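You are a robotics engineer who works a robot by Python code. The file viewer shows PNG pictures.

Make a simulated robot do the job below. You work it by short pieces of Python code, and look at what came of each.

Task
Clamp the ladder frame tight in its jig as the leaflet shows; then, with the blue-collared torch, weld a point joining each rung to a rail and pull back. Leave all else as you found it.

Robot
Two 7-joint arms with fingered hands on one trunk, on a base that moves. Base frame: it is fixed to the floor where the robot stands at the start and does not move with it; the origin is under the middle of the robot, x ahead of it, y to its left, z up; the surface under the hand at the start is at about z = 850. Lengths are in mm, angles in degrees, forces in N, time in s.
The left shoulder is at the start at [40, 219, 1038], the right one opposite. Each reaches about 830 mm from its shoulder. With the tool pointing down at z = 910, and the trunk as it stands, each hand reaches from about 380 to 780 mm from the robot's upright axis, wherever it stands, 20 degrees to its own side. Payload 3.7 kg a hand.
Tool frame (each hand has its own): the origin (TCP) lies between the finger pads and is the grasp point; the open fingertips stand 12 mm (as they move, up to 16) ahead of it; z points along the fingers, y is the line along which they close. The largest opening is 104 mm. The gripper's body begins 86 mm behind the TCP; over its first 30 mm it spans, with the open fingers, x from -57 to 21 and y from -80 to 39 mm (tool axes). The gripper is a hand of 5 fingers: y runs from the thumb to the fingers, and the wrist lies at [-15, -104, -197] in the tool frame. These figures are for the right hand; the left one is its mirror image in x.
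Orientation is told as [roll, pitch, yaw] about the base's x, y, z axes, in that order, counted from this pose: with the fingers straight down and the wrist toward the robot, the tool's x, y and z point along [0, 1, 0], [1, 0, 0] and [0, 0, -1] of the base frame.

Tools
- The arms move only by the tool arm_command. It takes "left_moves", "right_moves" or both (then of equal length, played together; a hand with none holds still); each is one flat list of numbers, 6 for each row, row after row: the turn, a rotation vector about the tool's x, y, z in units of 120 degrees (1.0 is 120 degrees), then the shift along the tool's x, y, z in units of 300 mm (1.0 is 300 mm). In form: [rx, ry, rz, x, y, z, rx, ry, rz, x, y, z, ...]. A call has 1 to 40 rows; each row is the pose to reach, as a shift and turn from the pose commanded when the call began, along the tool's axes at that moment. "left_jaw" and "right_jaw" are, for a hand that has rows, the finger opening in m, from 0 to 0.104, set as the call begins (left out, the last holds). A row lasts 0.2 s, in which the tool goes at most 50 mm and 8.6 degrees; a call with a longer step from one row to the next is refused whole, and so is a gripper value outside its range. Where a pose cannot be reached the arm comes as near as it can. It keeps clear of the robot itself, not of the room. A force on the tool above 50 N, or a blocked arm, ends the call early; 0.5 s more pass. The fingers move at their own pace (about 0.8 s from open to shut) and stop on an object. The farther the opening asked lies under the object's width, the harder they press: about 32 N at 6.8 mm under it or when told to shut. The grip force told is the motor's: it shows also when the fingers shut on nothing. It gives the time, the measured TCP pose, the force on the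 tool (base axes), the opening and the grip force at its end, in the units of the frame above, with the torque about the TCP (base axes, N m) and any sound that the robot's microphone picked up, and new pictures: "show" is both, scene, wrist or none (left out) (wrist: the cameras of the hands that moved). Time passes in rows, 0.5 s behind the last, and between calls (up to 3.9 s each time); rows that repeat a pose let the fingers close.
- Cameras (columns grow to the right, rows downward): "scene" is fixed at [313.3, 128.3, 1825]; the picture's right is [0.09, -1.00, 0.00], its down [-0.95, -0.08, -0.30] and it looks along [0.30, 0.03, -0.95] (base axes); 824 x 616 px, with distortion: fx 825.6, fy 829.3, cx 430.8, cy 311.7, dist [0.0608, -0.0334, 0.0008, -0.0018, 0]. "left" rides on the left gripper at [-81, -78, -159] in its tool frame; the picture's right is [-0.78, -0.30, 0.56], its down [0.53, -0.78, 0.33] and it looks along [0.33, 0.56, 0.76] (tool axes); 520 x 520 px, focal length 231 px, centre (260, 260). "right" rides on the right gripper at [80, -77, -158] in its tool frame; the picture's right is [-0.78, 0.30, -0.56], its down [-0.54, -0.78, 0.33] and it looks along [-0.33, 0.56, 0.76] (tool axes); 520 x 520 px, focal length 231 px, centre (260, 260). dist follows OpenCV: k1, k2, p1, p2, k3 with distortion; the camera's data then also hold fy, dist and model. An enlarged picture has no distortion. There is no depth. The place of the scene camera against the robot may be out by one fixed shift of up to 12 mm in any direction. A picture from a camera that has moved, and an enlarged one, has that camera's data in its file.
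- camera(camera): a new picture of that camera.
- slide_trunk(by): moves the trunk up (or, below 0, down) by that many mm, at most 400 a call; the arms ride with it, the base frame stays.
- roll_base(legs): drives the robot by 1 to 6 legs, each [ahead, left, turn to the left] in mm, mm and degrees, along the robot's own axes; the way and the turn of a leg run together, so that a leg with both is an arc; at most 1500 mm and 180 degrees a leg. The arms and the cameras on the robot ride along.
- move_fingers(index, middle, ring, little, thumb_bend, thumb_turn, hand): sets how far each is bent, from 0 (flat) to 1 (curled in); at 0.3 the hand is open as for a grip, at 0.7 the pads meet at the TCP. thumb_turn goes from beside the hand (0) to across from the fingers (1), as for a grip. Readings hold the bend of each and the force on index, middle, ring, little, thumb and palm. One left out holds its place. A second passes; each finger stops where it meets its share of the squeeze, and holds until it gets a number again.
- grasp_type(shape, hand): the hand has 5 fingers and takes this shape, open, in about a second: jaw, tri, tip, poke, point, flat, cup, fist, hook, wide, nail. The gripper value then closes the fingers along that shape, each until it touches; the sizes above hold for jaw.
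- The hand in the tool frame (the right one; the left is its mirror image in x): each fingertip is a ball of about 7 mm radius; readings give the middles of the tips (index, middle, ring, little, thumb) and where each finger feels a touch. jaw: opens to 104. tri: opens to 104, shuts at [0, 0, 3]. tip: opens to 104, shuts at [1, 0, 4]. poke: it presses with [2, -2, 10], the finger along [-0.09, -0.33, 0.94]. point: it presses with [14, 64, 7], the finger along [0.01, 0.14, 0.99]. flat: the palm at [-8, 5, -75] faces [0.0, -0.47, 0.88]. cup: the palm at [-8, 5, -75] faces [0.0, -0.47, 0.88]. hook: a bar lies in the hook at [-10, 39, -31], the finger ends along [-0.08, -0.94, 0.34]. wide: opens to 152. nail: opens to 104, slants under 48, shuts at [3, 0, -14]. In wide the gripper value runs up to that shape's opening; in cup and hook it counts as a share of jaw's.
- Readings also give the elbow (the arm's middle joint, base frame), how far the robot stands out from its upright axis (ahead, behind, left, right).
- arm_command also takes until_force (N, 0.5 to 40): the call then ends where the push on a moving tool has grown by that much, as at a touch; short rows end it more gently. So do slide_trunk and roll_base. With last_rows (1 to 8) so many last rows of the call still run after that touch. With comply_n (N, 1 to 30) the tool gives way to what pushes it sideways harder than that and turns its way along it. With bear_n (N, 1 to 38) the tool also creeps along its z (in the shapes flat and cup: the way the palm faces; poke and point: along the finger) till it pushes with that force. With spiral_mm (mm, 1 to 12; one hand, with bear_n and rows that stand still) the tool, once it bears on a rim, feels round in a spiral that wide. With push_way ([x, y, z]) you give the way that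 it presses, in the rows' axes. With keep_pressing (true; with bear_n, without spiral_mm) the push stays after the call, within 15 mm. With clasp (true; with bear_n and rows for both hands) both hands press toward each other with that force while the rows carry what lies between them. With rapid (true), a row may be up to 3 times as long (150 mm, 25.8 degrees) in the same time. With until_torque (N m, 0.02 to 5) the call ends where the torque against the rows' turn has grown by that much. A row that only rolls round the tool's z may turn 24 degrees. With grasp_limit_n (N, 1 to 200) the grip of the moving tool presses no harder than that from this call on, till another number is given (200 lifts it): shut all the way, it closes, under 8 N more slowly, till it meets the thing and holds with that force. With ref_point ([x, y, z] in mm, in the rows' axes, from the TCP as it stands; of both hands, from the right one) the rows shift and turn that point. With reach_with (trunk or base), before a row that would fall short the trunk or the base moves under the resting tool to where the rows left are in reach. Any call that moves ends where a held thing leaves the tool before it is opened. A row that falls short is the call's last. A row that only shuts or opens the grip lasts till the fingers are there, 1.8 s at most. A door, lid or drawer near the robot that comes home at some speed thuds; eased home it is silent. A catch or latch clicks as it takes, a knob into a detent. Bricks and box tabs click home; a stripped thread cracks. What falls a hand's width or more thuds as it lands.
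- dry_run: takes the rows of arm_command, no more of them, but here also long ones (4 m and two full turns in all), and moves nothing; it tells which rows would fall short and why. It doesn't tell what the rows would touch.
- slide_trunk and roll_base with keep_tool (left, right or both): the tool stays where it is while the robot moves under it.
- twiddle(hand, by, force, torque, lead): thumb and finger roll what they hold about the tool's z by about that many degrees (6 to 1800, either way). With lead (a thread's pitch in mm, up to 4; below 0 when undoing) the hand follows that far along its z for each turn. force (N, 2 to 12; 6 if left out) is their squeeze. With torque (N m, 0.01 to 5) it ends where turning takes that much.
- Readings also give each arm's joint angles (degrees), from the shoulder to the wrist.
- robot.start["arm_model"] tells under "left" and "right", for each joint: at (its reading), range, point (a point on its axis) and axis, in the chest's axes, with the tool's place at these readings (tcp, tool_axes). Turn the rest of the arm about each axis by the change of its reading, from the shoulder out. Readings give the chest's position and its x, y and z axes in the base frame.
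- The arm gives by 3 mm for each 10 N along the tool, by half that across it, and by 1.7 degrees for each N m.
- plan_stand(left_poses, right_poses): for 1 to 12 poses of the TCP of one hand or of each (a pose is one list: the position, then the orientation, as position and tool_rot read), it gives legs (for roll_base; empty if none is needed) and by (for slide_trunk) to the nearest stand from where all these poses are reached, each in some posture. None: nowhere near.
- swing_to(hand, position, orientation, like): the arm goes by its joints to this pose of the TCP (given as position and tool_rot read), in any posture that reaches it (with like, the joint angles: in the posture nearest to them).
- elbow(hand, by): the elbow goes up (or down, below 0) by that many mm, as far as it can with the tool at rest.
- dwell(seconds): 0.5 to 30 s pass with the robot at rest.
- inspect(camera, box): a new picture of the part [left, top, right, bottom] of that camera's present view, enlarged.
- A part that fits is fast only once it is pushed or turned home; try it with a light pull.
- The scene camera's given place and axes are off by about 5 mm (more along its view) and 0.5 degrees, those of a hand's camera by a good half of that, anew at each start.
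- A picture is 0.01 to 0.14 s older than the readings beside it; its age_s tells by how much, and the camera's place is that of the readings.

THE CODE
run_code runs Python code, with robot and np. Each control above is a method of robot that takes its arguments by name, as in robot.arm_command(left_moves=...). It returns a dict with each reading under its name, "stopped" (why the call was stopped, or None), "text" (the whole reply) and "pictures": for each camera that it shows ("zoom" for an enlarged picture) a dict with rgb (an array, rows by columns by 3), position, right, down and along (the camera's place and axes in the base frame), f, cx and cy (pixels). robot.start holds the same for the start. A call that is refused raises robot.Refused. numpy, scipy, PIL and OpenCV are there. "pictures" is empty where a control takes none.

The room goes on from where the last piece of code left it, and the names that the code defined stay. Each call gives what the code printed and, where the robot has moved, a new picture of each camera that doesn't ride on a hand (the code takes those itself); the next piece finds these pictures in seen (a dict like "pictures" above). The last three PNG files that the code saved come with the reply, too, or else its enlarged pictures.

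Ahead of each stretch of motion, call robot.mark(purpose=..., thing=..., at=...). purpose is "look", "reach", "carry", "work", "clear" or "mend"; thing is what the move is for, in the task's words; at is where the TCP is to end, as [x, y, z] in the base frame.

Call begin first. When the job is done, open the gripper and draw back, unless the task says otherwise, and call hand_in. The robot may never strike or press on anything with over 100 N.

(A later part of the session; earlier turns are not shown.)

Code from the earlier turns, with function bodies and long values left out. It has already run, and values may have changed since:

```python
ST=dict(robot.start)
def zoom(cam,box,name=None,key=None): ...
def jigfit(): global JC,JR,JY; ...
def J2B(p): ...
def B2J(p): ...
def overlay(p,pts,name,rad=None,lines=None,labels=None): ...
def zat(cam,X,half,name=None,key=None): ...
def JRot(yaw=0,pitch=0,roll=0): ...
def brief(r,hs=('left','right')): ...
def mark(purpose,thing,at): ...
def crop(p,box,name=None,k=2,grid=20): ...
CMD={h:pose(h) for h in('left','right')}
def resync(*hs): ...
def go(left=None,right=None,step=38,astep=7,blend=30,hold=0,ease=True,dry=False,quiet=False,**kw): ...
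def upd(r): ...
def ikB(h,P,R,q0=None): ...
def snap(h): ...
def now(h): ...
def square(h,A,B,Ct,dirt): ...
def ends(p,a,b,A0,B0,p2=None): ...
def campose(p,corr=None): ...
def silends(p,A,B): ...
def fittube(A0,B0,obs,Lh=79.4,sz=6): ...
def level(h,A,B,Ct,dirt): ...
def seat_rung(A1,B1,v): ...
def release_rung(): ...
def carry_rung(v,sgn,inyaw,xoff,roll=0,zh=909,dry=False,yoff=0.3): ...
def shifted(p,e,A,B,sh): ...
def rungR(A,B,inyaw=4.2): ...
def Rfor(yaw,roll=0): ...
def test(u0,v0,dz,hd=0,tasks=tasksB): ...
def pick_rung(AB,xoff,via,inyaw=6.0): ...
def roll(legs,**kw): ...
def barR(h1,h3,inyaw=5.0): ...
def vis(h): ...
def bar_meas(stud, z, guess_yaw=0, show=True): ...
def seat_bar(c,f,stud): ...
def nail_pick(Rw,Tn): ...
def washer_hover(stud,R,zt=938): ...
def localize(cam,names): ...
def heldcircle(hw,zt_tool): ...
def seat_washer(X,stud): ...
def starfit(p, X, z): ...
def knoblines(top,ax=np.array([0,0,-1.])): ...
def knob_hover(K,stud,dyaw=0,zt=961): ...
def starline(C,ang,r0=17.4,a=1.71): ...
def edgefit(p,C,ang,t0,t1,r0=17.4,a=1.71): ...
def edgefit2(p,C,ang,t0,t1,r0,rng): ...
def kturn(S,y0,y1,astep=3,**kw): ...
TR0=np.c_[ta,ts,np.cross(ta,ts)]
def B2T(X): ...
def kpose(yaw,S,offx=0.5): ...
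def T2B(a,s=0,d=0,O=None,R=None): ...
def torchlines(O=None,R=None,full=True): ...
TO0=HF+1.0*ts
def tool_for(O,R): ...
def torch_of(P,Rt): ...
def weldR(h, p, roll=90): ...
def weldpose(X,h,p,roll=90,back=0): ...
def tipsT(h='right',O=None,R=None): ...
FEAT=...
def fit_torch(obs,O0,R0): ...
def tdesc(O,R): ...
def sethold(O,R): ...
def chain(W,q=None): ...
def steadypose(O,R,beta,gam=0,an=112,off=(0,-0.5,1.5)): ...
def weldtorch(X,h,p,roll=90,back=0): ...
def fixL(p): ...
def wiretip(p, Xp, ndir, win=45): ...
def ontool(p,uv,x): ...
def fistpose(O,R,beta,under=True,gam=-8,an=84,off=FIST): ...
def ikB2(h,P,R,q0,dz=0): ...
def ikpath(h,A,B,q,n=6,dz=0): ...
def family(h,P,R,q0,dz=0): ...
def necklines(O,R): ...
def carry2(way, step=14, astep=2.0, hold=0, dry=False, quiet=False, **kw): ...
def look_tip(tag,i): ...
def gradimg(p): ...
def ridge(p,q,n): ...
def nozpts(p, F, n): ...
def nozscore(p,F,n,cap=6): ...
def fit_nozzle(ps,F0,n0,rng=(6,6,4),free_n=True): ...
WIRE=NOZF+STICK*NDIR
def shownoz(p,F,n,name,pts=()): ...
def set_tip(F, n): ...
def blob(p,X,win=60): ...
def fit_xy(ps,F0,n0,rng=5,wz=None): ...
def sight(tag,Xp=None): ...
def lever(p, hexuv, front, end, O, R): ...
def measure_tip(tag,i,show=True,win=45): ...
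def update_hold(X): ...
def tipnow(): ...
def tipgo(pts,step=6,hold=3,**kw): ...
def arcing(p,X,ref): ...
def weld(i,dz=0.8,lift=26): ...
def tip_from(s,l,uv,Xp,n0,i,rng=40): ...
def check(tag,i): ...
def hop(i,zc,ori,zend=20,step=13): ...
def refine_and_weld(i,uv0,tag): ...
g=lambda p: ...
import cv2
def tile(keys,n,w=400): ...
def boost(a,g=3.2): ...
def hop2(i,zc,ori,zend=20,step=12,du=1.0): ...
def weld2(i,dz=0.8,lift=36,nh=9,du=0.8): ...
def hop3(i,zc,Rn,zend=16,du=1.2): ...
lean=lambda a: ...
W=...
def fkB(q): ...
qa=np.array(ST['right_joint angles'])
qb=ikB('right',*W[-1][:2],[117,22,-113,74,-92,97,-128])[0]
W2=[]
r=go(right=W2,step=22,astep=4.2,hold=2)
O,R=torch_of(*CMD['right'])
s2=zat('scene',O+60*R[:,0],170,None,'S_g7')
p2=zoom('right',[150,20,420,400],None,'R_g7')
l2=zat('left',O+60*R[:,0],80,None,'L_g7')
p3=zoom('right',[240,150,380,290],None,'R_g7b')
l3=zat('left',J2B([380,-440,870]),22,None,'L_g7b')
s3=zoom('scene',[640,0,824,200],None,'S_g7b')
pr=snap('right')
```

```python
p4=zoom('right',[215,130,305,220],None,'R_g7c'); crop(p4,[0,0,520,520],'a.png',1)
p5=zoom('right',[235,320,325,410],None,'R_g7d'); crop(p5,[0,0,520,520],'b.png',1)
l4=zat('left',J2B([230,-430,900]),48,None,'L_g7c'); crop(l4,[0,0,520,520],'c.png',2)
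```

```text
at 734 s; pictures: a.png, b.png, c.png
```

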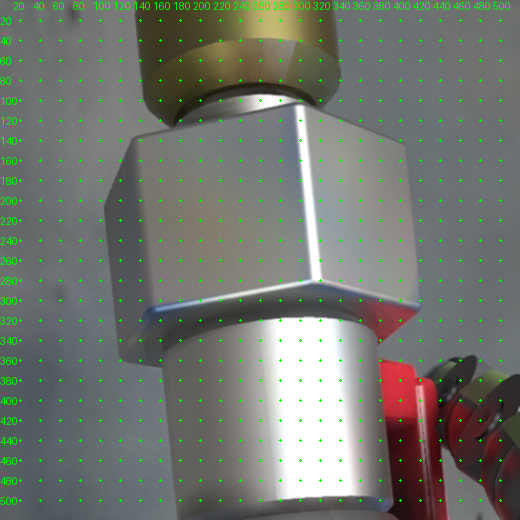

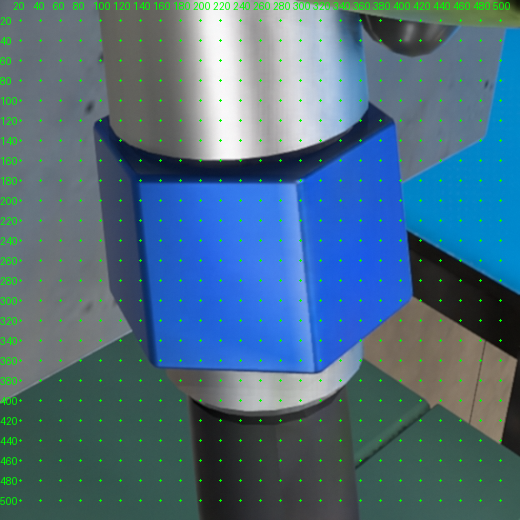

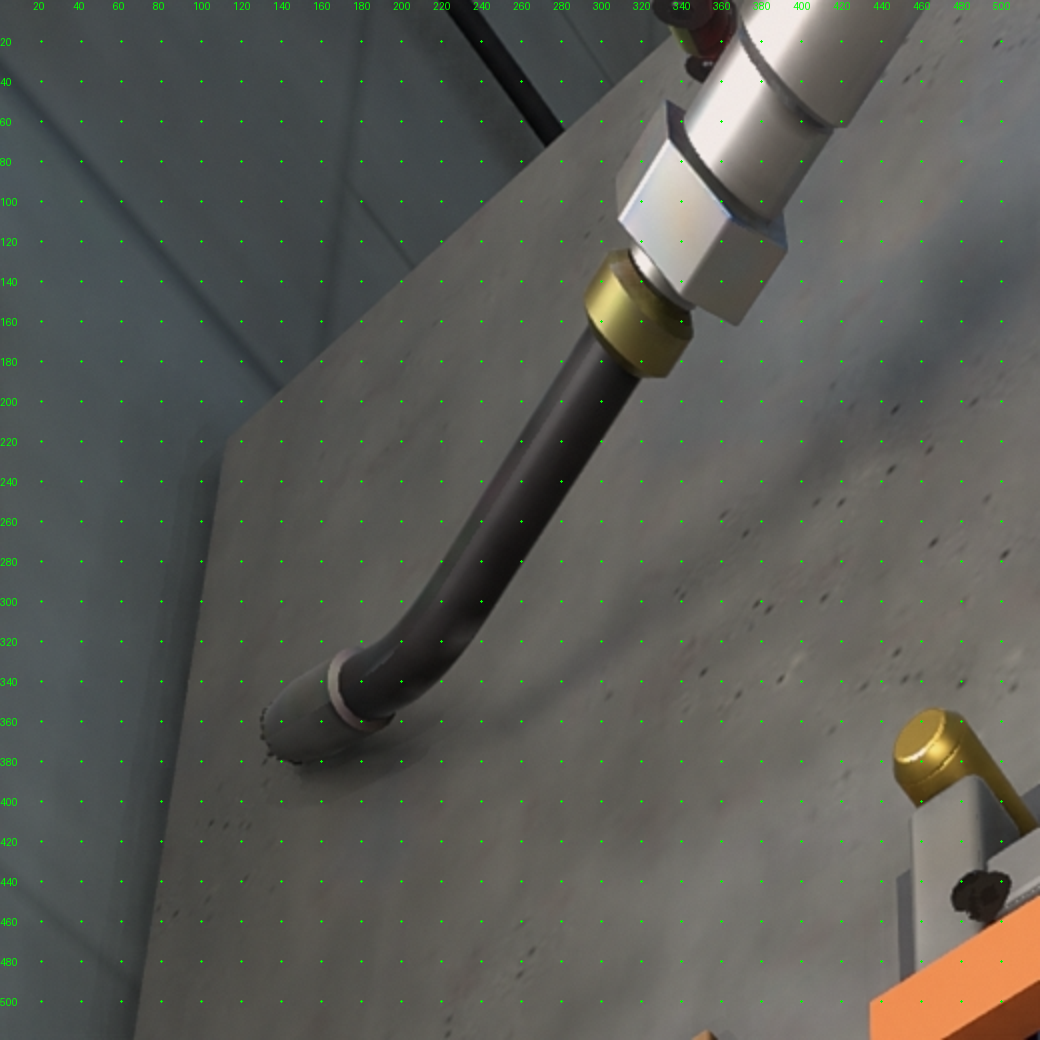

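```python
hx={'R':(11.4,-19.8),'L':(-11.4,-19.8),'Lm':(-22.8,0),'Lb':(-11.4,19.8),'Rb':(11.4,19.8),'Rm':(22.8,0)}
for k_,(s_,d_) in hx.items():
    for nm,a_ in (('F',11.3),('B',-11.3),('bF',-143),('bB',-168.5)): FEAT[nm+'_'+k_]=[a_,s_,d_]
obs=[(p4,'F_Lb',(104,207)),(p4,'B_Lb',(121,360)),(p4,'F_Lm',(133,138)),(p4,'B_Lm',(150,309)),(p4,'F_L',(300,102)),(p4,'B_L',(316,280)),(p4,'F_R',(405,143)),(p4,'B_R',(420,309)),
(p5,'bF_Lb',(94,122)),(p5,'bB_Lb',(110,290)),(p5,'bF_Lm',(135,180)),(p5,'bB_Lm',(154,367)),(p5,'bF_L',(298,181)),(p5,'bB_L',(317,373)),(p5,'bF_R',(396,122)),(p5,'bB_R',(413,296)),
(l4,'B_L',(333,69),.3),(l4,'F_L',(309,109),.3),(l4,'B_Lm',(365,109),.3),(l4,'F_Lm',(339,149),.3),(l4,'B_Lb',(393,123),.3),(l4,'F_Lb',(368,162),.3),(l4,'nozb',(180,345),.3),(s3,'nozb',(631,200),.3),(s3,'nozf',(684,102),.3)]
O9,R9=fit_torch(obs,O,R); tdesc(O9,R9); sethold(O9,R9)
P,Rt=now('right'); print('tips\n',tipsT('right',O9,R9)); print('touch',[np.round(R9.T@(P+Rt@np.array(t)-O9),1).tolist() for t in ST['right_touch'] if t is not None])
for ro in (0,-8,-12,-16,-20):
    Rr=weldR(27.7,0,ro); hz=22.9*np.cos(np.radians(30-abs(ro))); Pt,Rtt=tool_for(np.r_[TO0[:2],849.5+hz],Rr); print(ro,'tcp',B2J(Pt),'tips z',np.round([(Pt+Rtt@np.array(t))[2]-7-849.5 for t in ST['right_fingertips']],1),'tool z',np.round(JR.T@Rtt[:,2],2),'wrist',B2J(Pt+Rtt@np.array([-15,-104,-197.])),'cam',B2J(Pt+Rtt@np.array([80,-77,-158.])),ikB('right',Pt,Rtt)[:3])
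overlay(p2,[],'a.png',lines=torchlines(O9,R9)); overlay(l2,[],'b.png',lines=torchlines(O9,R9))
```

```text
res [0.4 0.4 0.3 0.3 0.4 0.5 0.9 0.9 0.5 0.2 0.4 0.4 0.5 0.2 0.4 0.3 1.1 1.  0.9 0.9 1.4 1.1 0.7 0.7 1.1]
O [ 143.68 -451.71  919.2 ] head 5.0 pitch 14.2 s down 0.2 wire [ 391.05 -519.95  857.88] nozf [ 381.71 -512.75  860.12]
M [[0.61, -0.73, 0.3], [0.73, 0.67, 0.13], [-0.29, 0.14, 0.95]] O [ 56.77  79.98 -40.94] wire in tool [ 143.86  321.61 -101.22]
tips
 [[ -17.2   46.4    2.7]
 [-103.6   16.8   15.2]
 [-116.5   22.1    3.3]
 [-126.    11.   -23.4]
 [ -98.3  -14.7   18.4]]
touch [[-23.0, 30.0, -7.2], [-104.5, 13.5, 12.8], [-116.9, 18.3, 3.1], [-126.0, 7.5, -16.3], [-99.2, -17.0, 5.3]]
0 tcp [  57.42 -454.97  857.91] tips z [10.5 -2.2  9.6 36.3 -5.5] tool z [-0.19 -0.26 -0.95] wrist [  -7.14 -390.98 1061.84] cam [  30.62 -319.54  992.94] (array([ 106.,   37., -105.,   95., -111.,   77., -131.]), np.float64(0.0), 38)
-8 tcp [  58.18 -456.44  858.56] tips z [18.4  1.8 14.2 39.1 -5.8] tool z [-0.13 -0.38 -0.92] wrist [ -19.17 -368.06 1048.44] cam [  23.25 -305.51  973.85] (array([ 108.,   36., -109.,   99., -119.,   78., -125.]), np.float64(0.0), 37)
-12 tcp [  58.58 -457.2   858.81] tips z [22.2  3.7 16.4 40.2 -6. ] tool z [-0.1  -0.43 -0.89] wrist [ -24.8  -357.34 1040.26] cam [  20.08 -299.47  963.37] (array([ 108.,   35., -111.,  101., -123.,   79., -122.]), np.float64(0.0), 36)
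-16 tcp [  58.99 -457.98  859.02] tips z [25.8  5.6 18.4 41.  -6.2] tool z [-0.08 -0.49 -0.87] wrist [ -30.13 -347.18 1031.16] cam [  17.28 -294.13  952.33] (array([ 109.,   34., -113.,  103., -127.,   81., -119.]), np.float64(0.0), 34)
-20 tcp [  59.41 -458.77  859.18] tips z [29.3  7.4 20.3 41.6 -6.4] tool z [-0.05 -0.54 -0.84] wrist [ -35.14 -337.64 1021.17] cam [  14.85 -289.51  940.8 ] (array([ 109.,   33., -115.,  105., -131.,   82., -116.]), np.float64(0.0), 32)
at 734 s; pictures: a.png, b.png
```

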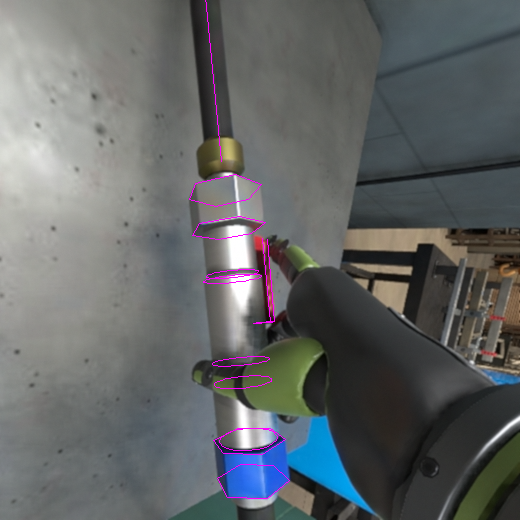

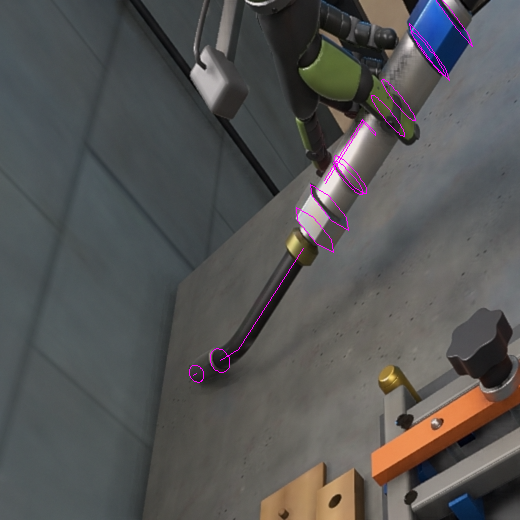

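```python
def bygrip(G,h,p,ro):
    Rr=weldR(h,p,ro); return tool_for(J2B(G)+105*Rr[:,0],Rr)
G0=B2J(O9-105*R9[:,0]); GT=B2J(TO0-105*TR0[:,0]); print(G0,GT)
W3=[bygrip(G0+[3,0,0],7,8,-2)+(6,),bygrip([GT[0]-3,GT[1],930],24,5,-3)+(8,),bygrip([GT[0],GT[1],905],28.5,4,-3)]
for w in W3: tdesc(*torch_of(*w[:2]))
chain(W3); d=go(right=W3,step=10,astep=2.2,dry=True)
if 'every row is in reach' in d['text']:
    mark('carry','blue-collared torch',W3[-1][0])
    r=go(right=W3,step=10,astep=2.2,hold=1); print(r.get('heard'),ST['right_touch'],ST['right_bend'],ST['right_fingertips'])
    O,R=torch_of(*CMD['right'])
    s2=zoom('scene',[560,0,824,300],None,'S_g8'); overlay(s2,[],'a.png',lines=torchlines(O,R)+[[TO0-168*TR0[:,0],TO0+146.7*TR0[:,0],TO0+TR0@WIRE]])
    p2=zoom('right',[150,20,420,400],None,'R_g8'); overlay(p2,[],'b.png',lines=torchlines(O,R))
    l2=zat('left',O+60*R[:,0],80,None,'L_g8'); overlay(l2,[],'c.png',lines=torchlines(O,R))
```

```text
[  42.29 -460.57  944.98] [  60.71 -460.22  869.5 ]
O [ 148.49 -447.9   930.37] head 7.0 pitch 8.0 s down -2.0 wire [ 403.76 -506.69  898.92] nozf [ 393.94 -499.86  899.89]
O [ 153.27 -417.67  920.85] head 24.0 pitch 5.0 s down -3.0 wire [ 415.86 -398.61  903.89] nozf [ 404.43 -394.97  904.25]
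O [ 152.76 -410.24  897.68] head 28.5 pitch 4.0 s down -3.0 wire [ 413.28 -370.51  885.04] nozf [ 401.59 -367.78  885.24]
  tcp [  42. -455.  934.] q [ 118.   26. -112.   82.  -97.   94. -124.] err 0.0 margin 21 elbow [-231. -493. 1152.] hose [ -58. -473.  960.]
  tcp [  54. -456.  918.] q [ 115.   32. -108.   90. -104.   85. -133.] err 0.0 margin 30 elbow [-248. -519. 1133.] hose [ -38. -503.  939.]
  tcp [  57. -456.  893.] q [ 111.   34. -107.   93. -108.   81. -135.] err 0.0 margin 34 elbow [-251. -529. 1116.] hose [ -31. -510.  912.]
16 rows; every row is in reach
right fingertips at the last pose, as now bent (base frame): [[829.0, -332.0, 900.0], [744.0, -366.0, 891.0], [738.0, -378.0, 903.0], [725.0, -373.0, 931.0], [728.0, -339.0, 886.0]]
t 737.5 stopped: None
  right J [  58.16 -456.84  893.5 ] rot [-22.7    6.8  -15.13] F [-2.02  0.12 -7.2 ] T [ 0.03 -0.41 -0.49] gap 84.4 grip 32.7 ff [3.3, 24.1, 9.7, 0.0, 29.3, 0.0] q [ 122.   31. -122.   94. -101.   71. -130.]
  > right joints allow a turn about the tool's z of: [110.0, -20.0]
None [[11.8, 90.8, -26.2], [-13.2, 14.9, 1.0], [-26.1, 2.4, -3.2], None, [12.3, -2.3, -8.9]] [0.0, 0.63, 0.71, 0.78, 0.72, 0.96] [[9.7, 96.8, -26.3], [-14.5, 13.6, 6.1], [-28.6, 5.0, -0.7], [-36.2, -4.8, -24.4], [15.2, 1.4, 2.2]]
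at 738 s; pictures: scene, a.png, b.png, c.png
```

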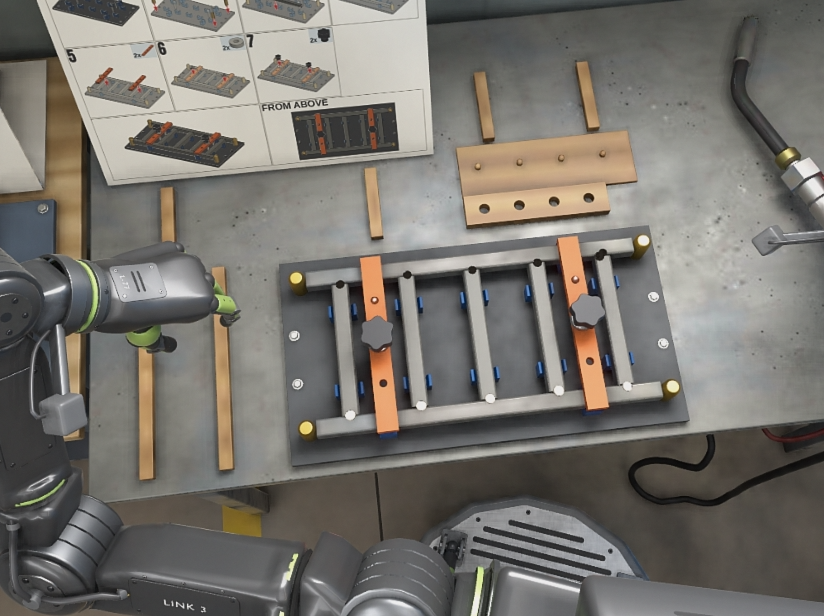

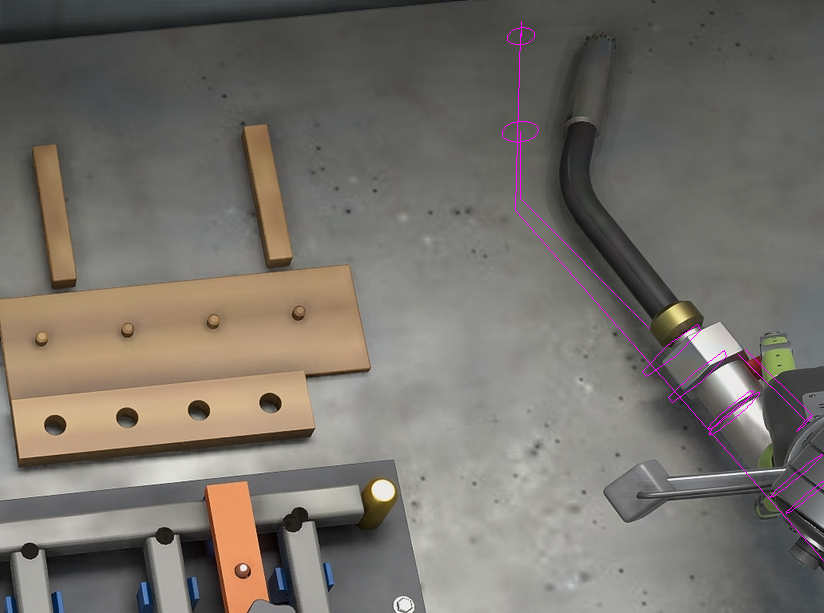

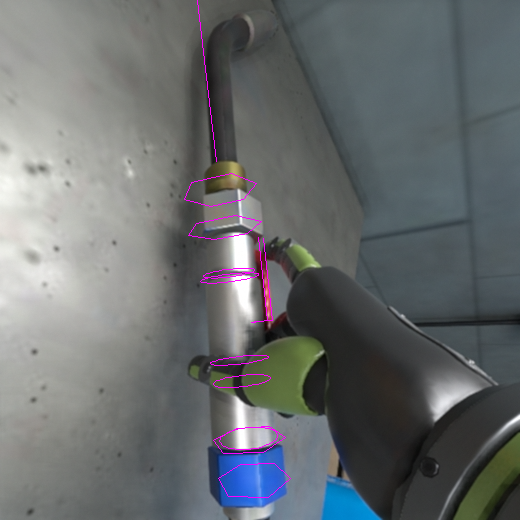

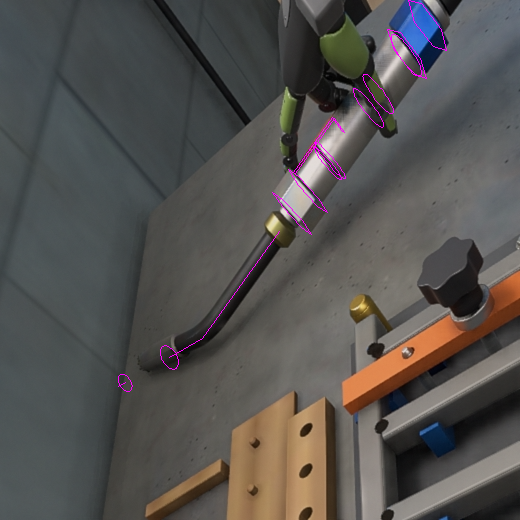

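```python
P,Rt=now('right'); print('lowest tip',[round((P+Rt@np.array(t))[2]-7-849.5,1) for t in ST['right_fingertips']])
W4=[bygrip([GT[0]+1,GT[1]+2,888],33,2.5,-3)+(3,),bygrip([GT[0]+1,GT[1]+2,875],33,1,-3)]
Pt,Rtt=W4[-1]; print('at end',[round((Pt+Rtt@np.array(t))[2]-7-849.5,1) for t in ST['right_fingertips']])
mark('carry','blue-collared torch',Pt)
r=go(right=W4,step=4,astep=1,hold=1,until_force=11); print(r.get('heard'),ST['right_touch'],ST['right_bend'],ST['right_fingertips'])
P,Rt=now('right'); print('lowest tip',[round((P+Rt@np.array(t))[2]-7-849.5,1) for t in ST['right_fingertips']])
s2=zoom('scene',[560,0,824,300],None,'S_g9'); overlay(s2,[],'a.png',lines=torchlines(TO0,TR0))
p2=zoom('right',[150,20,420,400],None,'R_g9'); overlay(p2,[],'b.png',lines=torchlines(TO0,TR0))
l2=zat('left',TO0-20*TR0[:,0],60,None,'L_g9'); overlay(l2,[],'c.png',lines=torchlines(TO0,TR0))
```

```text
lowest tip [np.float64(45.7), np.float64(35.3), np.float64(47.9), np.float64(73.7), np.float64(29.0)]
at end [np.float64(17.7), np.float64(4.7), np.float64(16.9), np.float64(42.7), np.float64(-0.7)]
t 740.3 stopped: None
  right J [  58.57 -452.43  866.5 ] rot [-20.4    4.1   -9.83] F [-2.31  0.18 -1.2 ] T [ 0.22 -0.56 -0.26] gap 85.0 grip 41.8 ff [6.4, 29.6, 13.0, 0.0, 34.1, 0.0] q [ 119.   34. -123.   98. -108.   65. -129.]
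  > right joints allow a turn about the tool's z of: [120.0, -20.0]
None [[7.9, 91.1, -25.7], [-12.8, 39.1, -17.8], [-24.5, 2.5, -3.3], None, [15.1, -2.1, -7.3]] [0.0, 0.64, 0.71, 0.78, 0.72, 0.95] [[9.4, 98.3, -25.8], [-14.5, 13.2, 5.3], [-28.0, 4.0, -1.4], [-36.2, -4.8, -24.4], [16.3, 2.5, 2.0]]
lowest tip [np.float64(24.0), np.float64(9.6), np.float64(21.3), np.float64(46.3), np.float64(2.9)]
at 740 s; pictures: scene, a.png, b.png, c.png
```

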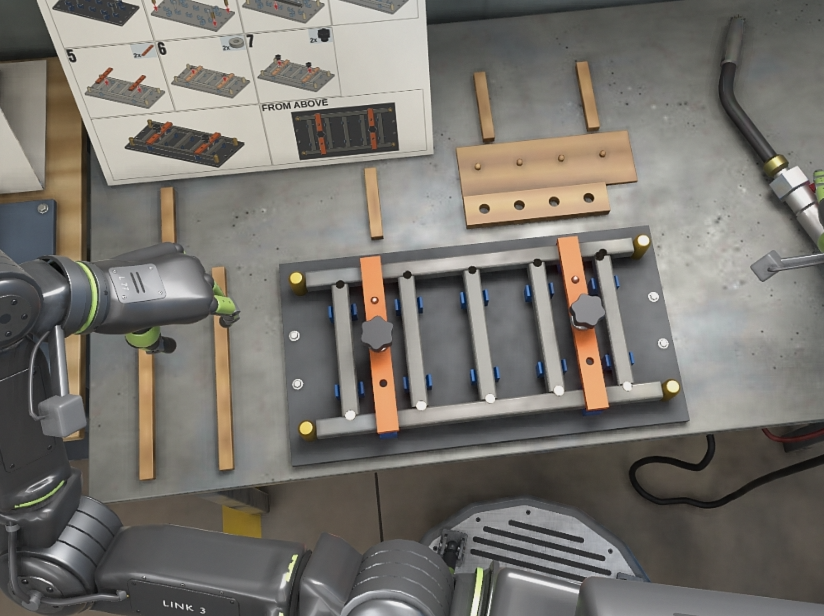

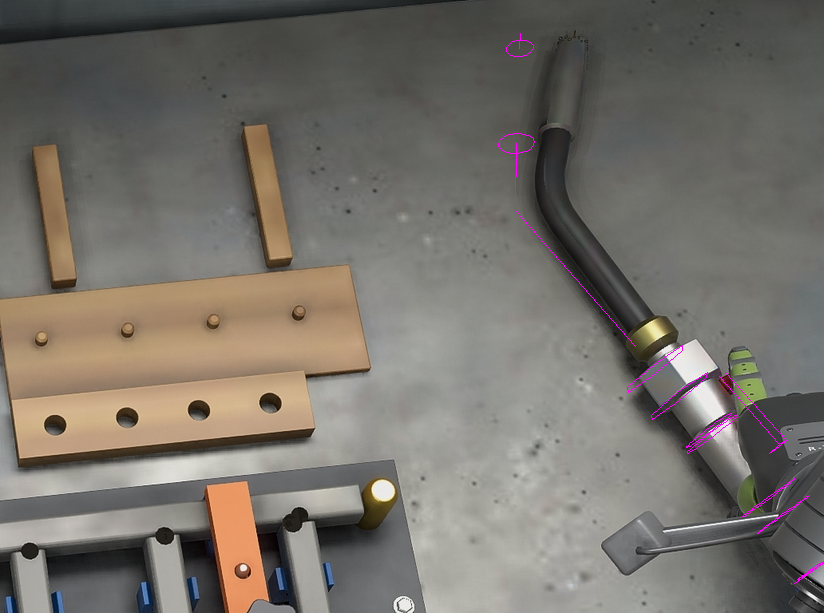

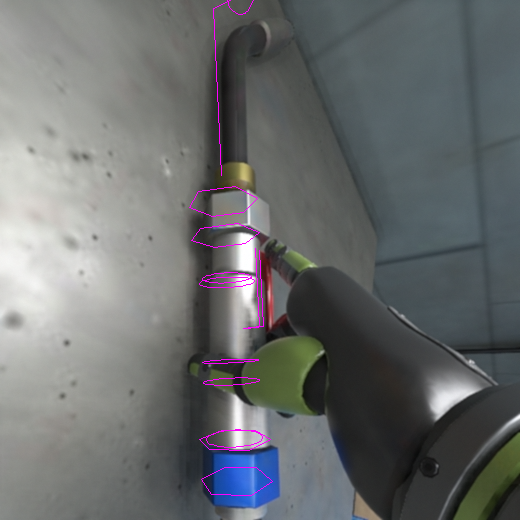

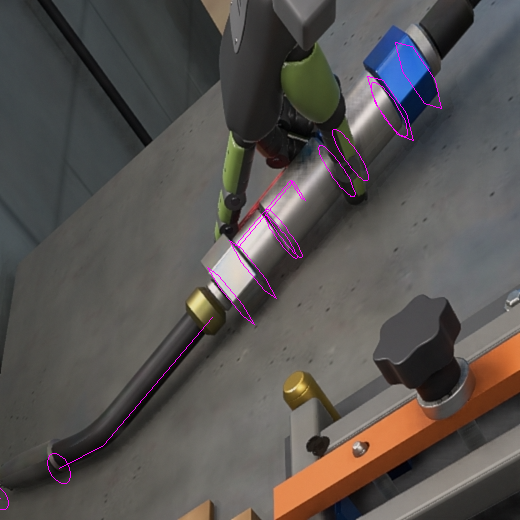

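```python
P,Rt=now('right'); print(np.round(JR.T@Rt,2))
for nm,t in dict(mid42=[-12,44,6],mid30=[-11,59,4],ring42=[-29,44,2],ring30=[-28,60,0],lit30=[-43,57,-19],th55=[0,-28,5],th42=[0,-45,4],th30=[0,-60,2]).items():
    X_=P+Rt@np.array(t,float); print(nm,'z over bench',round(X_[2]-7-849.5,1),'torch frame',np.round(TR0.T@(X_-TO0)))
p4=zoom('right',[215,140,305,230],None,'R_g9c'); crop(p4,[0,0,520,520],'a.png',1)
p5=zoom('right',[255,190,345,280],None,'R_g9d'); cv2.imwrite('b.png',p5['rgb'][:,:,::-1])
l5=zat('left',TO0-100*TR0[:,0],24,None,'L_g9b'); cv2.imwrite('c.png',l5['rgb'][:,:,::-1])
```

```text
[[ 0.14  0.98 -0.13]
 [ 0.93 -0.18 -0.33]
 [-0.35 -0.08 -0.94]]
mid42 z over bench 5.8 torch frame [-78.  30.   7.]
mid30 z over bench 6.2 torch frame [-65.  38.   7.]
ring42 z over bench 15.4 torch frame [-87.  42.  -2.]
ring30 z over bench 15.7 torch frame [-73.  51.  -3.]
lit30 z over bench 38.9 torch frame [-78.  56. -26.]
th55 z over bench 8.0 torch frame [-128.  -23.    5.]
th42 z over bench 10.2 torch frame [-141.  -33.    3.]
th30 z over bench 13.2 torch frame [-153.  -43.   -0.]
at 740 s; pictures: a.png, b.png, c.png
```

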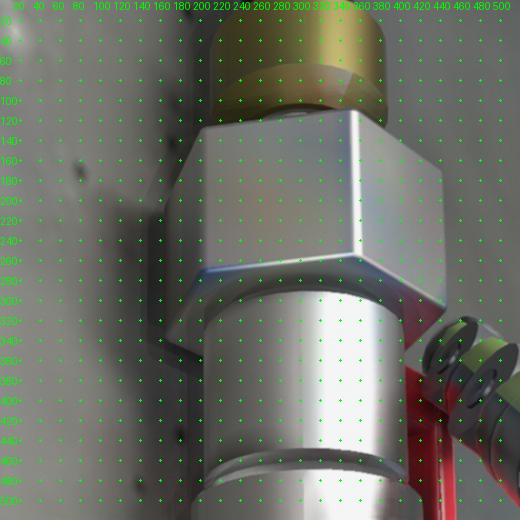

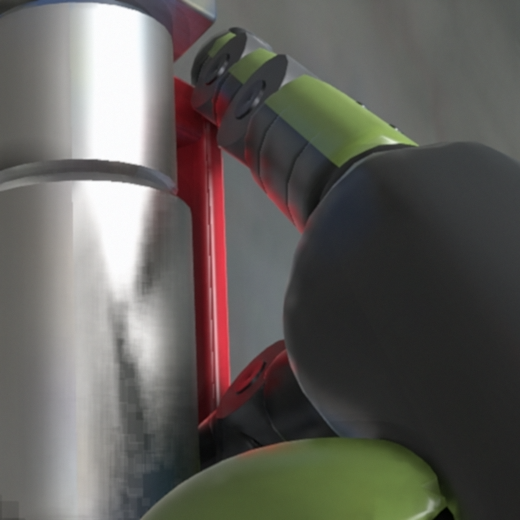

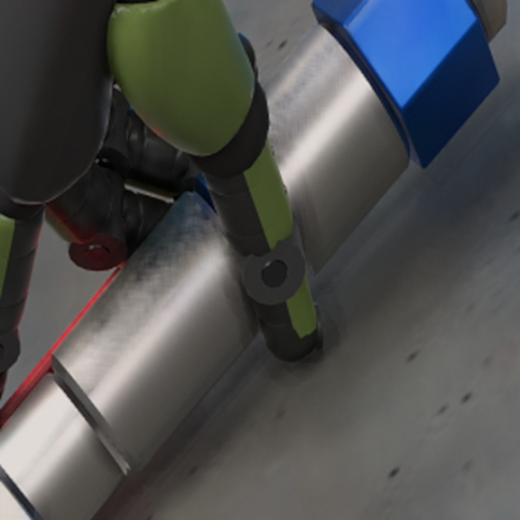

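```python
mark('clear','blue-collared torch',CMD['right'][0]+np.array([0,0,120]))
r=upd(robot.move_fingers(hand='right',index=0.0,middle=0.58,ring=0.6,little=0.6,thumb_bend=0.25)); brief(r,['right']); print(ST['right_touch'],ST['right_bend'],ST['right_fingertips'])
s2=zoom('scene',[560,0,824,300],None,'S_g10'); overlay(s2,[],'a.png',lines=torchlines(TO0,TR0))
p2=zoom('right',[150,20,420,400],None,'R_g10'); cv2.imwrite('b.png',p2['rgb'][:,:,::-1])
l2=zat('left',TO0-60*TR0[:,0],45,None,'L_g10'); cv2.imwrite('c.png',l2['rgb'][:,:,::-1])
```

```text
t 741.6 stopped: None
  right J [  58.78 -455.33  866.6 ] rot [-21.     5.1  -10.23] F [-1.42 -2.87  4.6 ] T [-0.02 -0.26 -0.17] gap 134.8 grip 2.3 ff [2.4, 2.7, 0.0, 0.1, 0.0, 0.0] q [ 119.   34. -123.   98. -106.   65. -130.]
[[7.1, 89.9, -18.8], [-13.6, 39.8, -7.4], None, None, None] [0.04, 0.56, 0.6, 0.6, 0.36, 0.93] [[3.9, 92.6, -19.9], [-16.2, 22.0, 7.4], [-29.2, 20.5, 1.2], [-42.8, 22.1, -12.4], [9.1, -55.8, 1.5]]
at 742 s; pictures: scene, a.png, b.png, c.png
```

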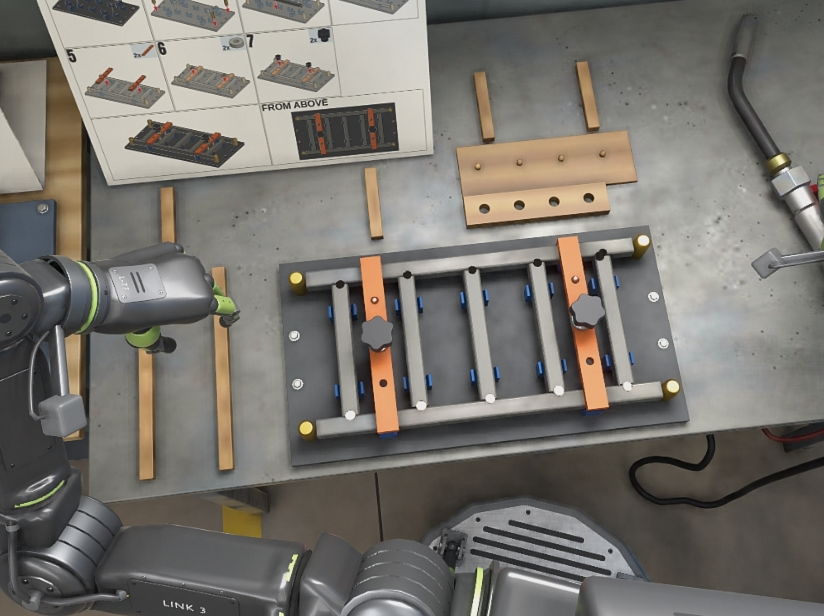

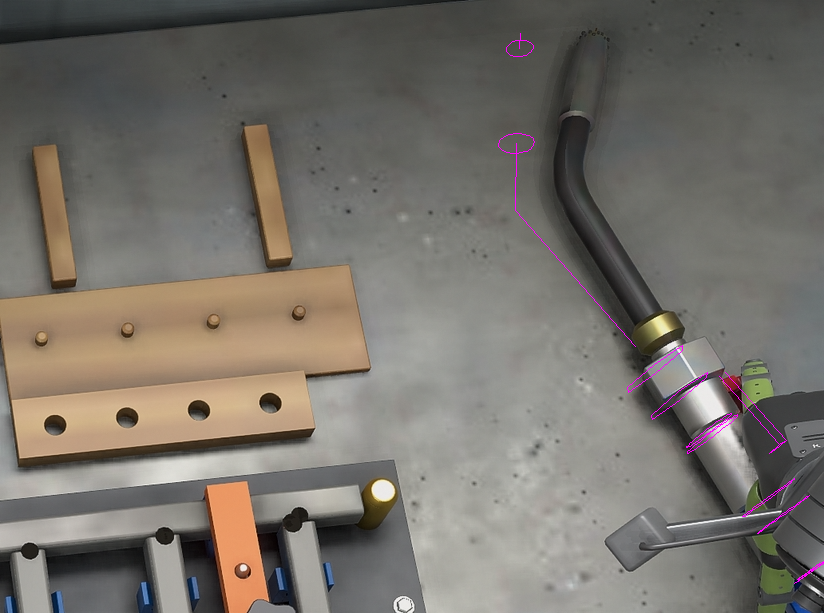

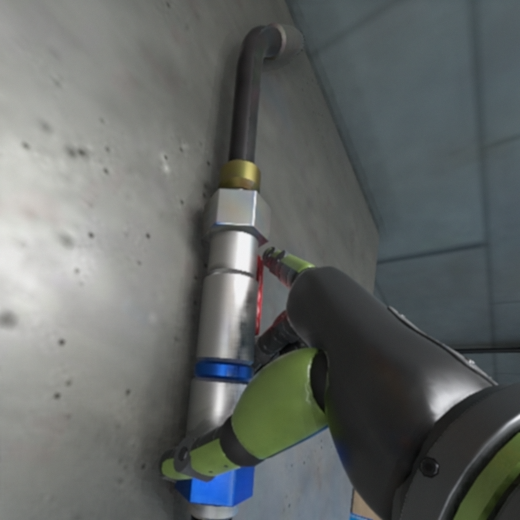

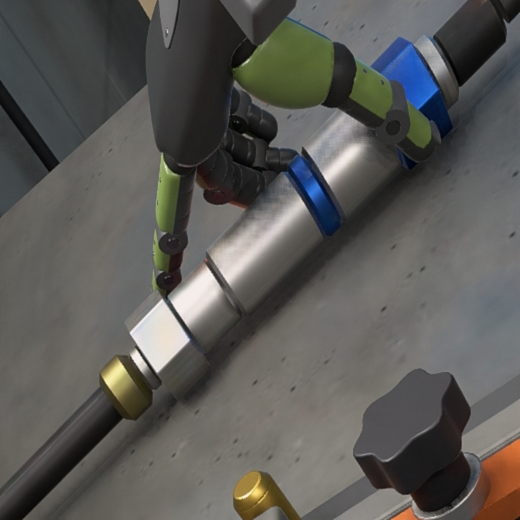

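```python
resync('right'); Pc,Rc=CMD['right']; sd=JR@np.array([np.sin(np.radians(21)),-np.cos(np.radians(21)),0])
mark('clear','blue-collared torch',Pc+11*sd+[0,0,75])
r=go(right=[(Pc+10*sd+[0,0,7],Rc,5),(Pc+11*sd+[0,0,34],Rc,5),(Pc+11*sd+[0,0,75],Rc)],step=13); print(r.get('heard'),ST['right_touch'])
if max(r['right_finger forces'])<1 and np.linalg.norm(r['right_force'])<3:
    REND=(J2B([10,-440,1060]),JRot(-5,0)); d=go(right=[REND],step=30,astep=5,dry=True)
    if 'every row is in reach' in d['text']:
        mark('clear','blue-collared torch',REND[0]); resync('left')
        r=go(right=[REND],left=[(CMD['left'][0]+[0,0,10],CMD['left'][1])],step=30,astep=5,right_jaw=0.104,left_jaw=0.104); print(r.get('heard'),ST['right_bend'],ST['left_bend'])
s2=zoom('scene',[560,0,824,300],None,'S_g11'); overlay(s2,[],'a.png',lines=torchlines(TO0,TR0))
p2=snap('right'); overlay(p2,[],'b.png',lines=torchlines(TO0,TR0))
l2=zat('left',TO0+20*TR0[:,0],75,None,'L_g11'); overlay(l2,[],'c.png',lines=torchlines(TO0,TR0))
```

```text
t 742.9 stopped: stopped in row 3 (right hand): the held thing left the tool; the commanded pose is now the measured one
  right J [  59.97 -457.93  866.7 ] rot [-20.9    5.9   -9.93] F [-1.25  0.87  0.2 ] T [ 0.01 -0.04 -0.1 ] gap 129.1 grip 2.3 ff [0.1, 1.6, 0.0, 0.1, 2.6, 0.0] q [ 119.   34. -122.   97. -106.   65. -131.]
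  > right joints allow a turn about the tool's z of: [120.0, -20.0]
  > stopped in row 3 (right hand): the held thing left the tool; the commanded pose is now the measured one
None [None, [-11.5, 34.5, -10.2], None, None, [10.2, -40.0, -2.6]]
at 744 s; pictures: scene, a.png, b.png, c.png
```

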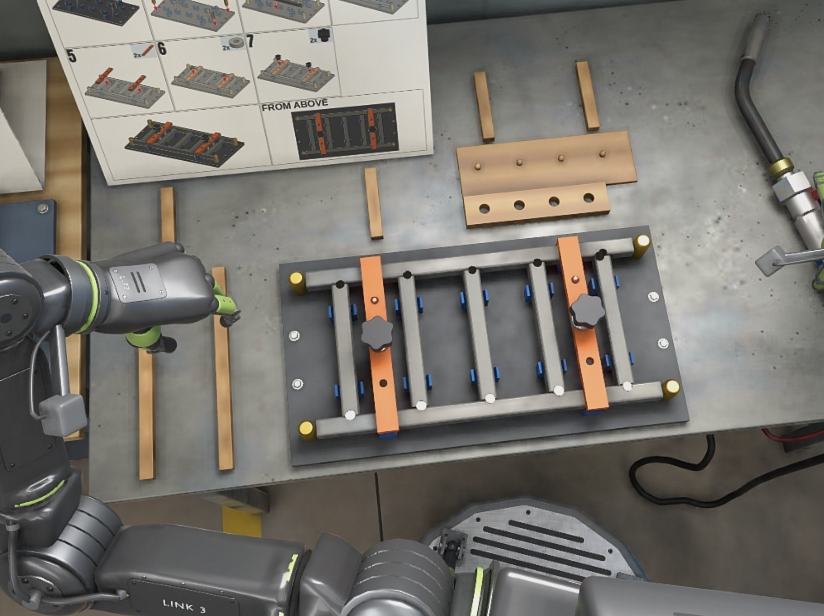

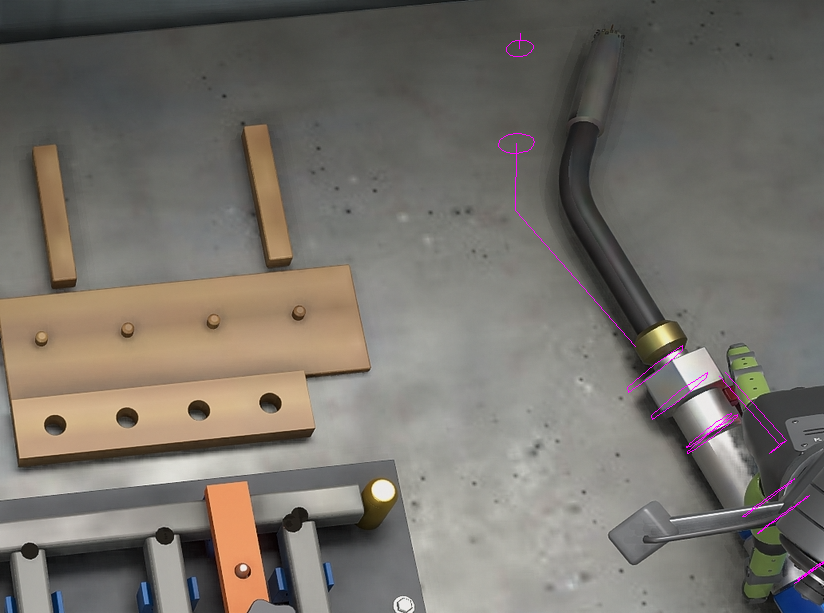

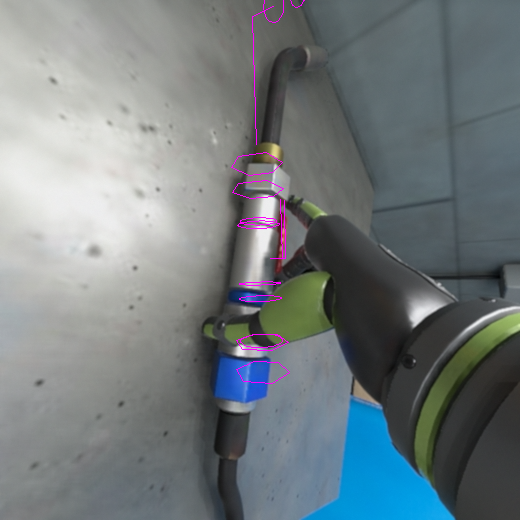

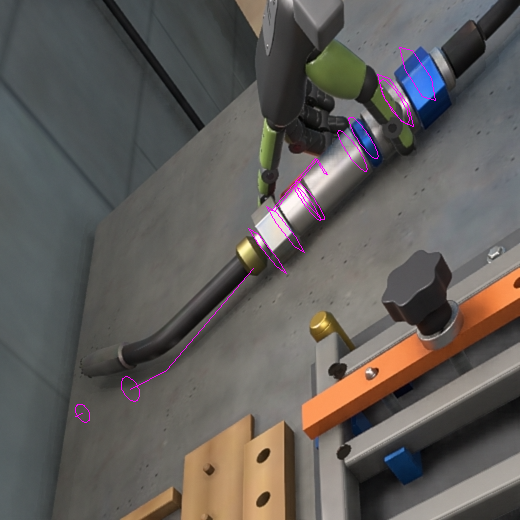

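```python
print(ST['right_bend'],ST['right_fingertips'],ST['right_shape'])
r=upd(robot.move_fingers(hand='right',index=0.0,middle=0.5,ring=0.5,little=0.5,thumb_bend=0.15)); print(r['right_bend'],r['right_finger forces'],r.get('right_touch'),r['right_fingertips'],r.get('heard'))
resync('right'); Pc,Rc=CMD['right']
mark('clear','blue-collared torch',Pc+8*sd+[0,0,75])
r=go(right=[(Pc+7*sd+[0,0,7],Rc,5),(Pc+8*sd+[0,0,34],Rc,5),(Pc+8*sd+[0,0,75],Rc)],step=13); print(r.get('heard'),ST['right_touch'],ST['right_bend'])
s2=zoom('scene',[560,0,824,300],None,'S_g12'); overlay(s2,[],'a.png',lines=torchlines(TO0,TR0))
p2=snap('right'); overlay(p2,[],'b.png',lines=torchlines(TO0,TR0))
l2=zat('left',TO0+20*TR0[:,0],75,None,'L_g12'); overlay(l2,[],'c.png',lines=torchlines(TO0,TR0))
```

```text
[0.0, 0.56, 0.6, 0.6, 0.35, 0.89] [[12.3, 98.0, -26.5], [-15.9, 23.0, 6.7], [-29.2, 20.5, 1.2], [-42.8, 22.1, -12.4], [18.2, -42.8, 5.2]] fingers
[0.0, 0.5, 0.5, 0.5, 0.36, 0.91] [0.0, 3.0, 0.1, 0.1, 3.3, 0.1] [None, [-3.7, 45.4, -14.5], None, None, [8.3, -48.6, -0.8]] [[12.2, 96.9, -24.4], [-9.9, 32.3, 3.5], [-26.9, 32.4, 0.7], [-42.7, 34.8, -11.7], [15.1, -52.2, 2.7]] None
t 747.2 stopped: stopped in row 6 (right hand): the held thing left the tool; the commanded pose is now the measured one
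  right J [  61.86 -464.56  901.9 ] rot [-20.8    5.8   -9.83] F [-0.25  0.77 -1.  ] T [ 0.01  0.01 -0.01] gap 154.5 grip 0.1 ff [0.0, 0.0, 0.0, 0.1, 0.1, 0.1] q [ 121.   35. -120.   94. -102.   67. -137.]
  > right joints allow a turn about the tool's z of: [120.0, -20.0]
  > stopped in row 6 (right hand): the held thing left the tool; the commanded pose is now the measured one
None [None, None, None, None, None] [0.0, 0.5, 0.5, 0.5, 0.12, 0.97]
at 748 s; pictures: scene, a.png, b.png, c.png
```

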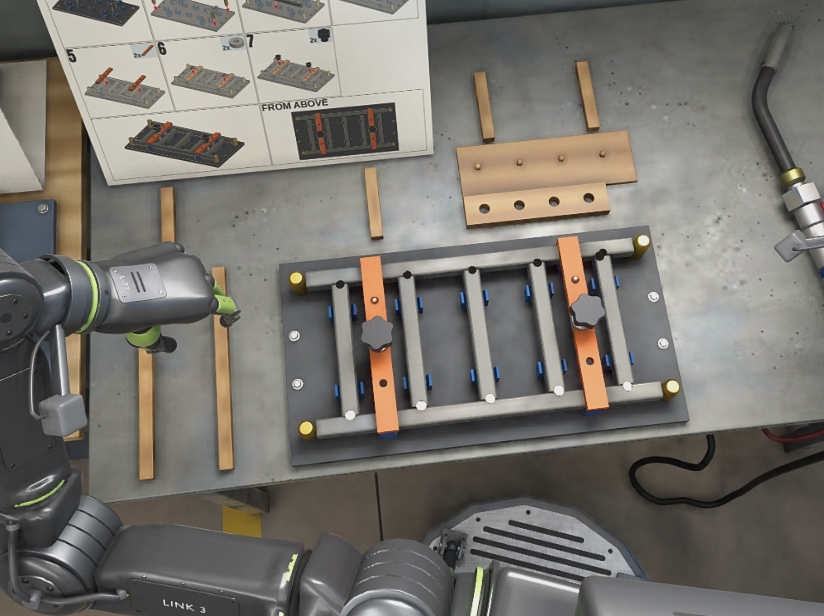

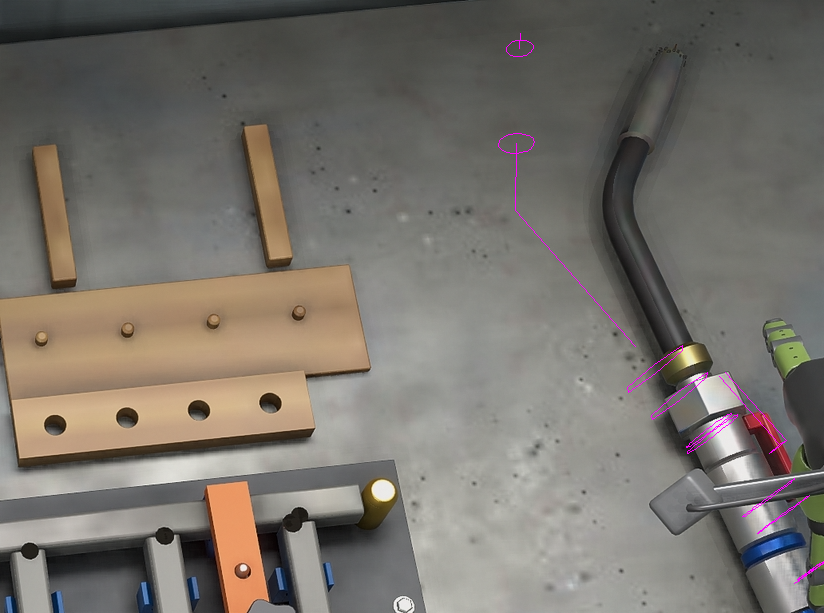

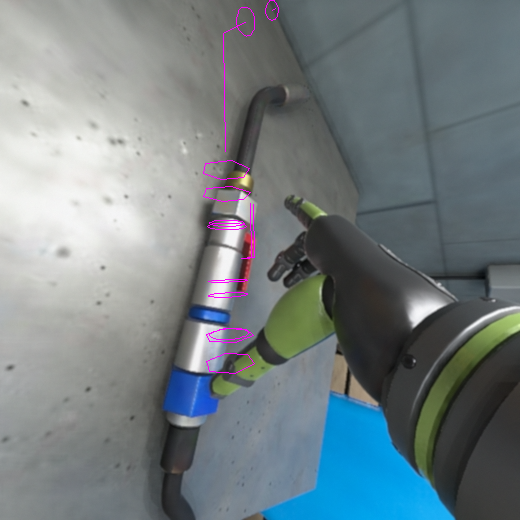

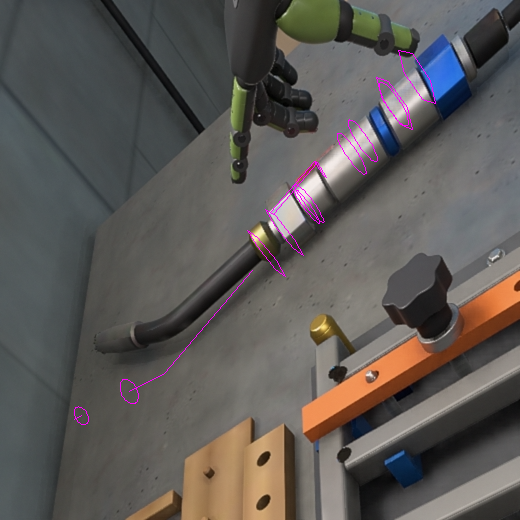

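```python
sa=zoom('scene',[700,0,824,300],None,'S_g13a')
r=upd(robot.dwell(seconds=2.0)); 
sb=zoom('scene',[700,0,824,300],None,'S_g13b')
g=lambda p:cv2.cvtColor(p['rgb'].astype(np.uint8),cv2.COLOR_RGB2GRAY).astype(np.float32)
print('shift',cv2.phaseCorrelate(g(sa),g(sb)), np.abs(g(sa)-g(sb)).mean(), sa['rgb'].shape)
s4=zoom('scene',[730,130,824,290],None,'S_g13c'); crop(s4,[0,0,s4['rgb'].shape[1],s4['rgb'].shape[0]],'a.png',1)
s5=zoom('scene',[700,0,824,130],None,'S_g13d'); crop(s5,[0,0,s5['rgb'].shape[1],s5['rgb'].shape[0]],'b.png',1)
pr=snap('right'); cv2.imwrite('c.png',cv2.resize(pr['rgb'],None,fx=1.8,fy=1.8)[:,:,::-1])
```

```text
shift ((-0.012655112195375295, 0.5006997156025363), 0.986421292509856) 0.80609846 (613, 824, 3)
at 750 s; pictures: scene, a.png, b.png, c.png
```

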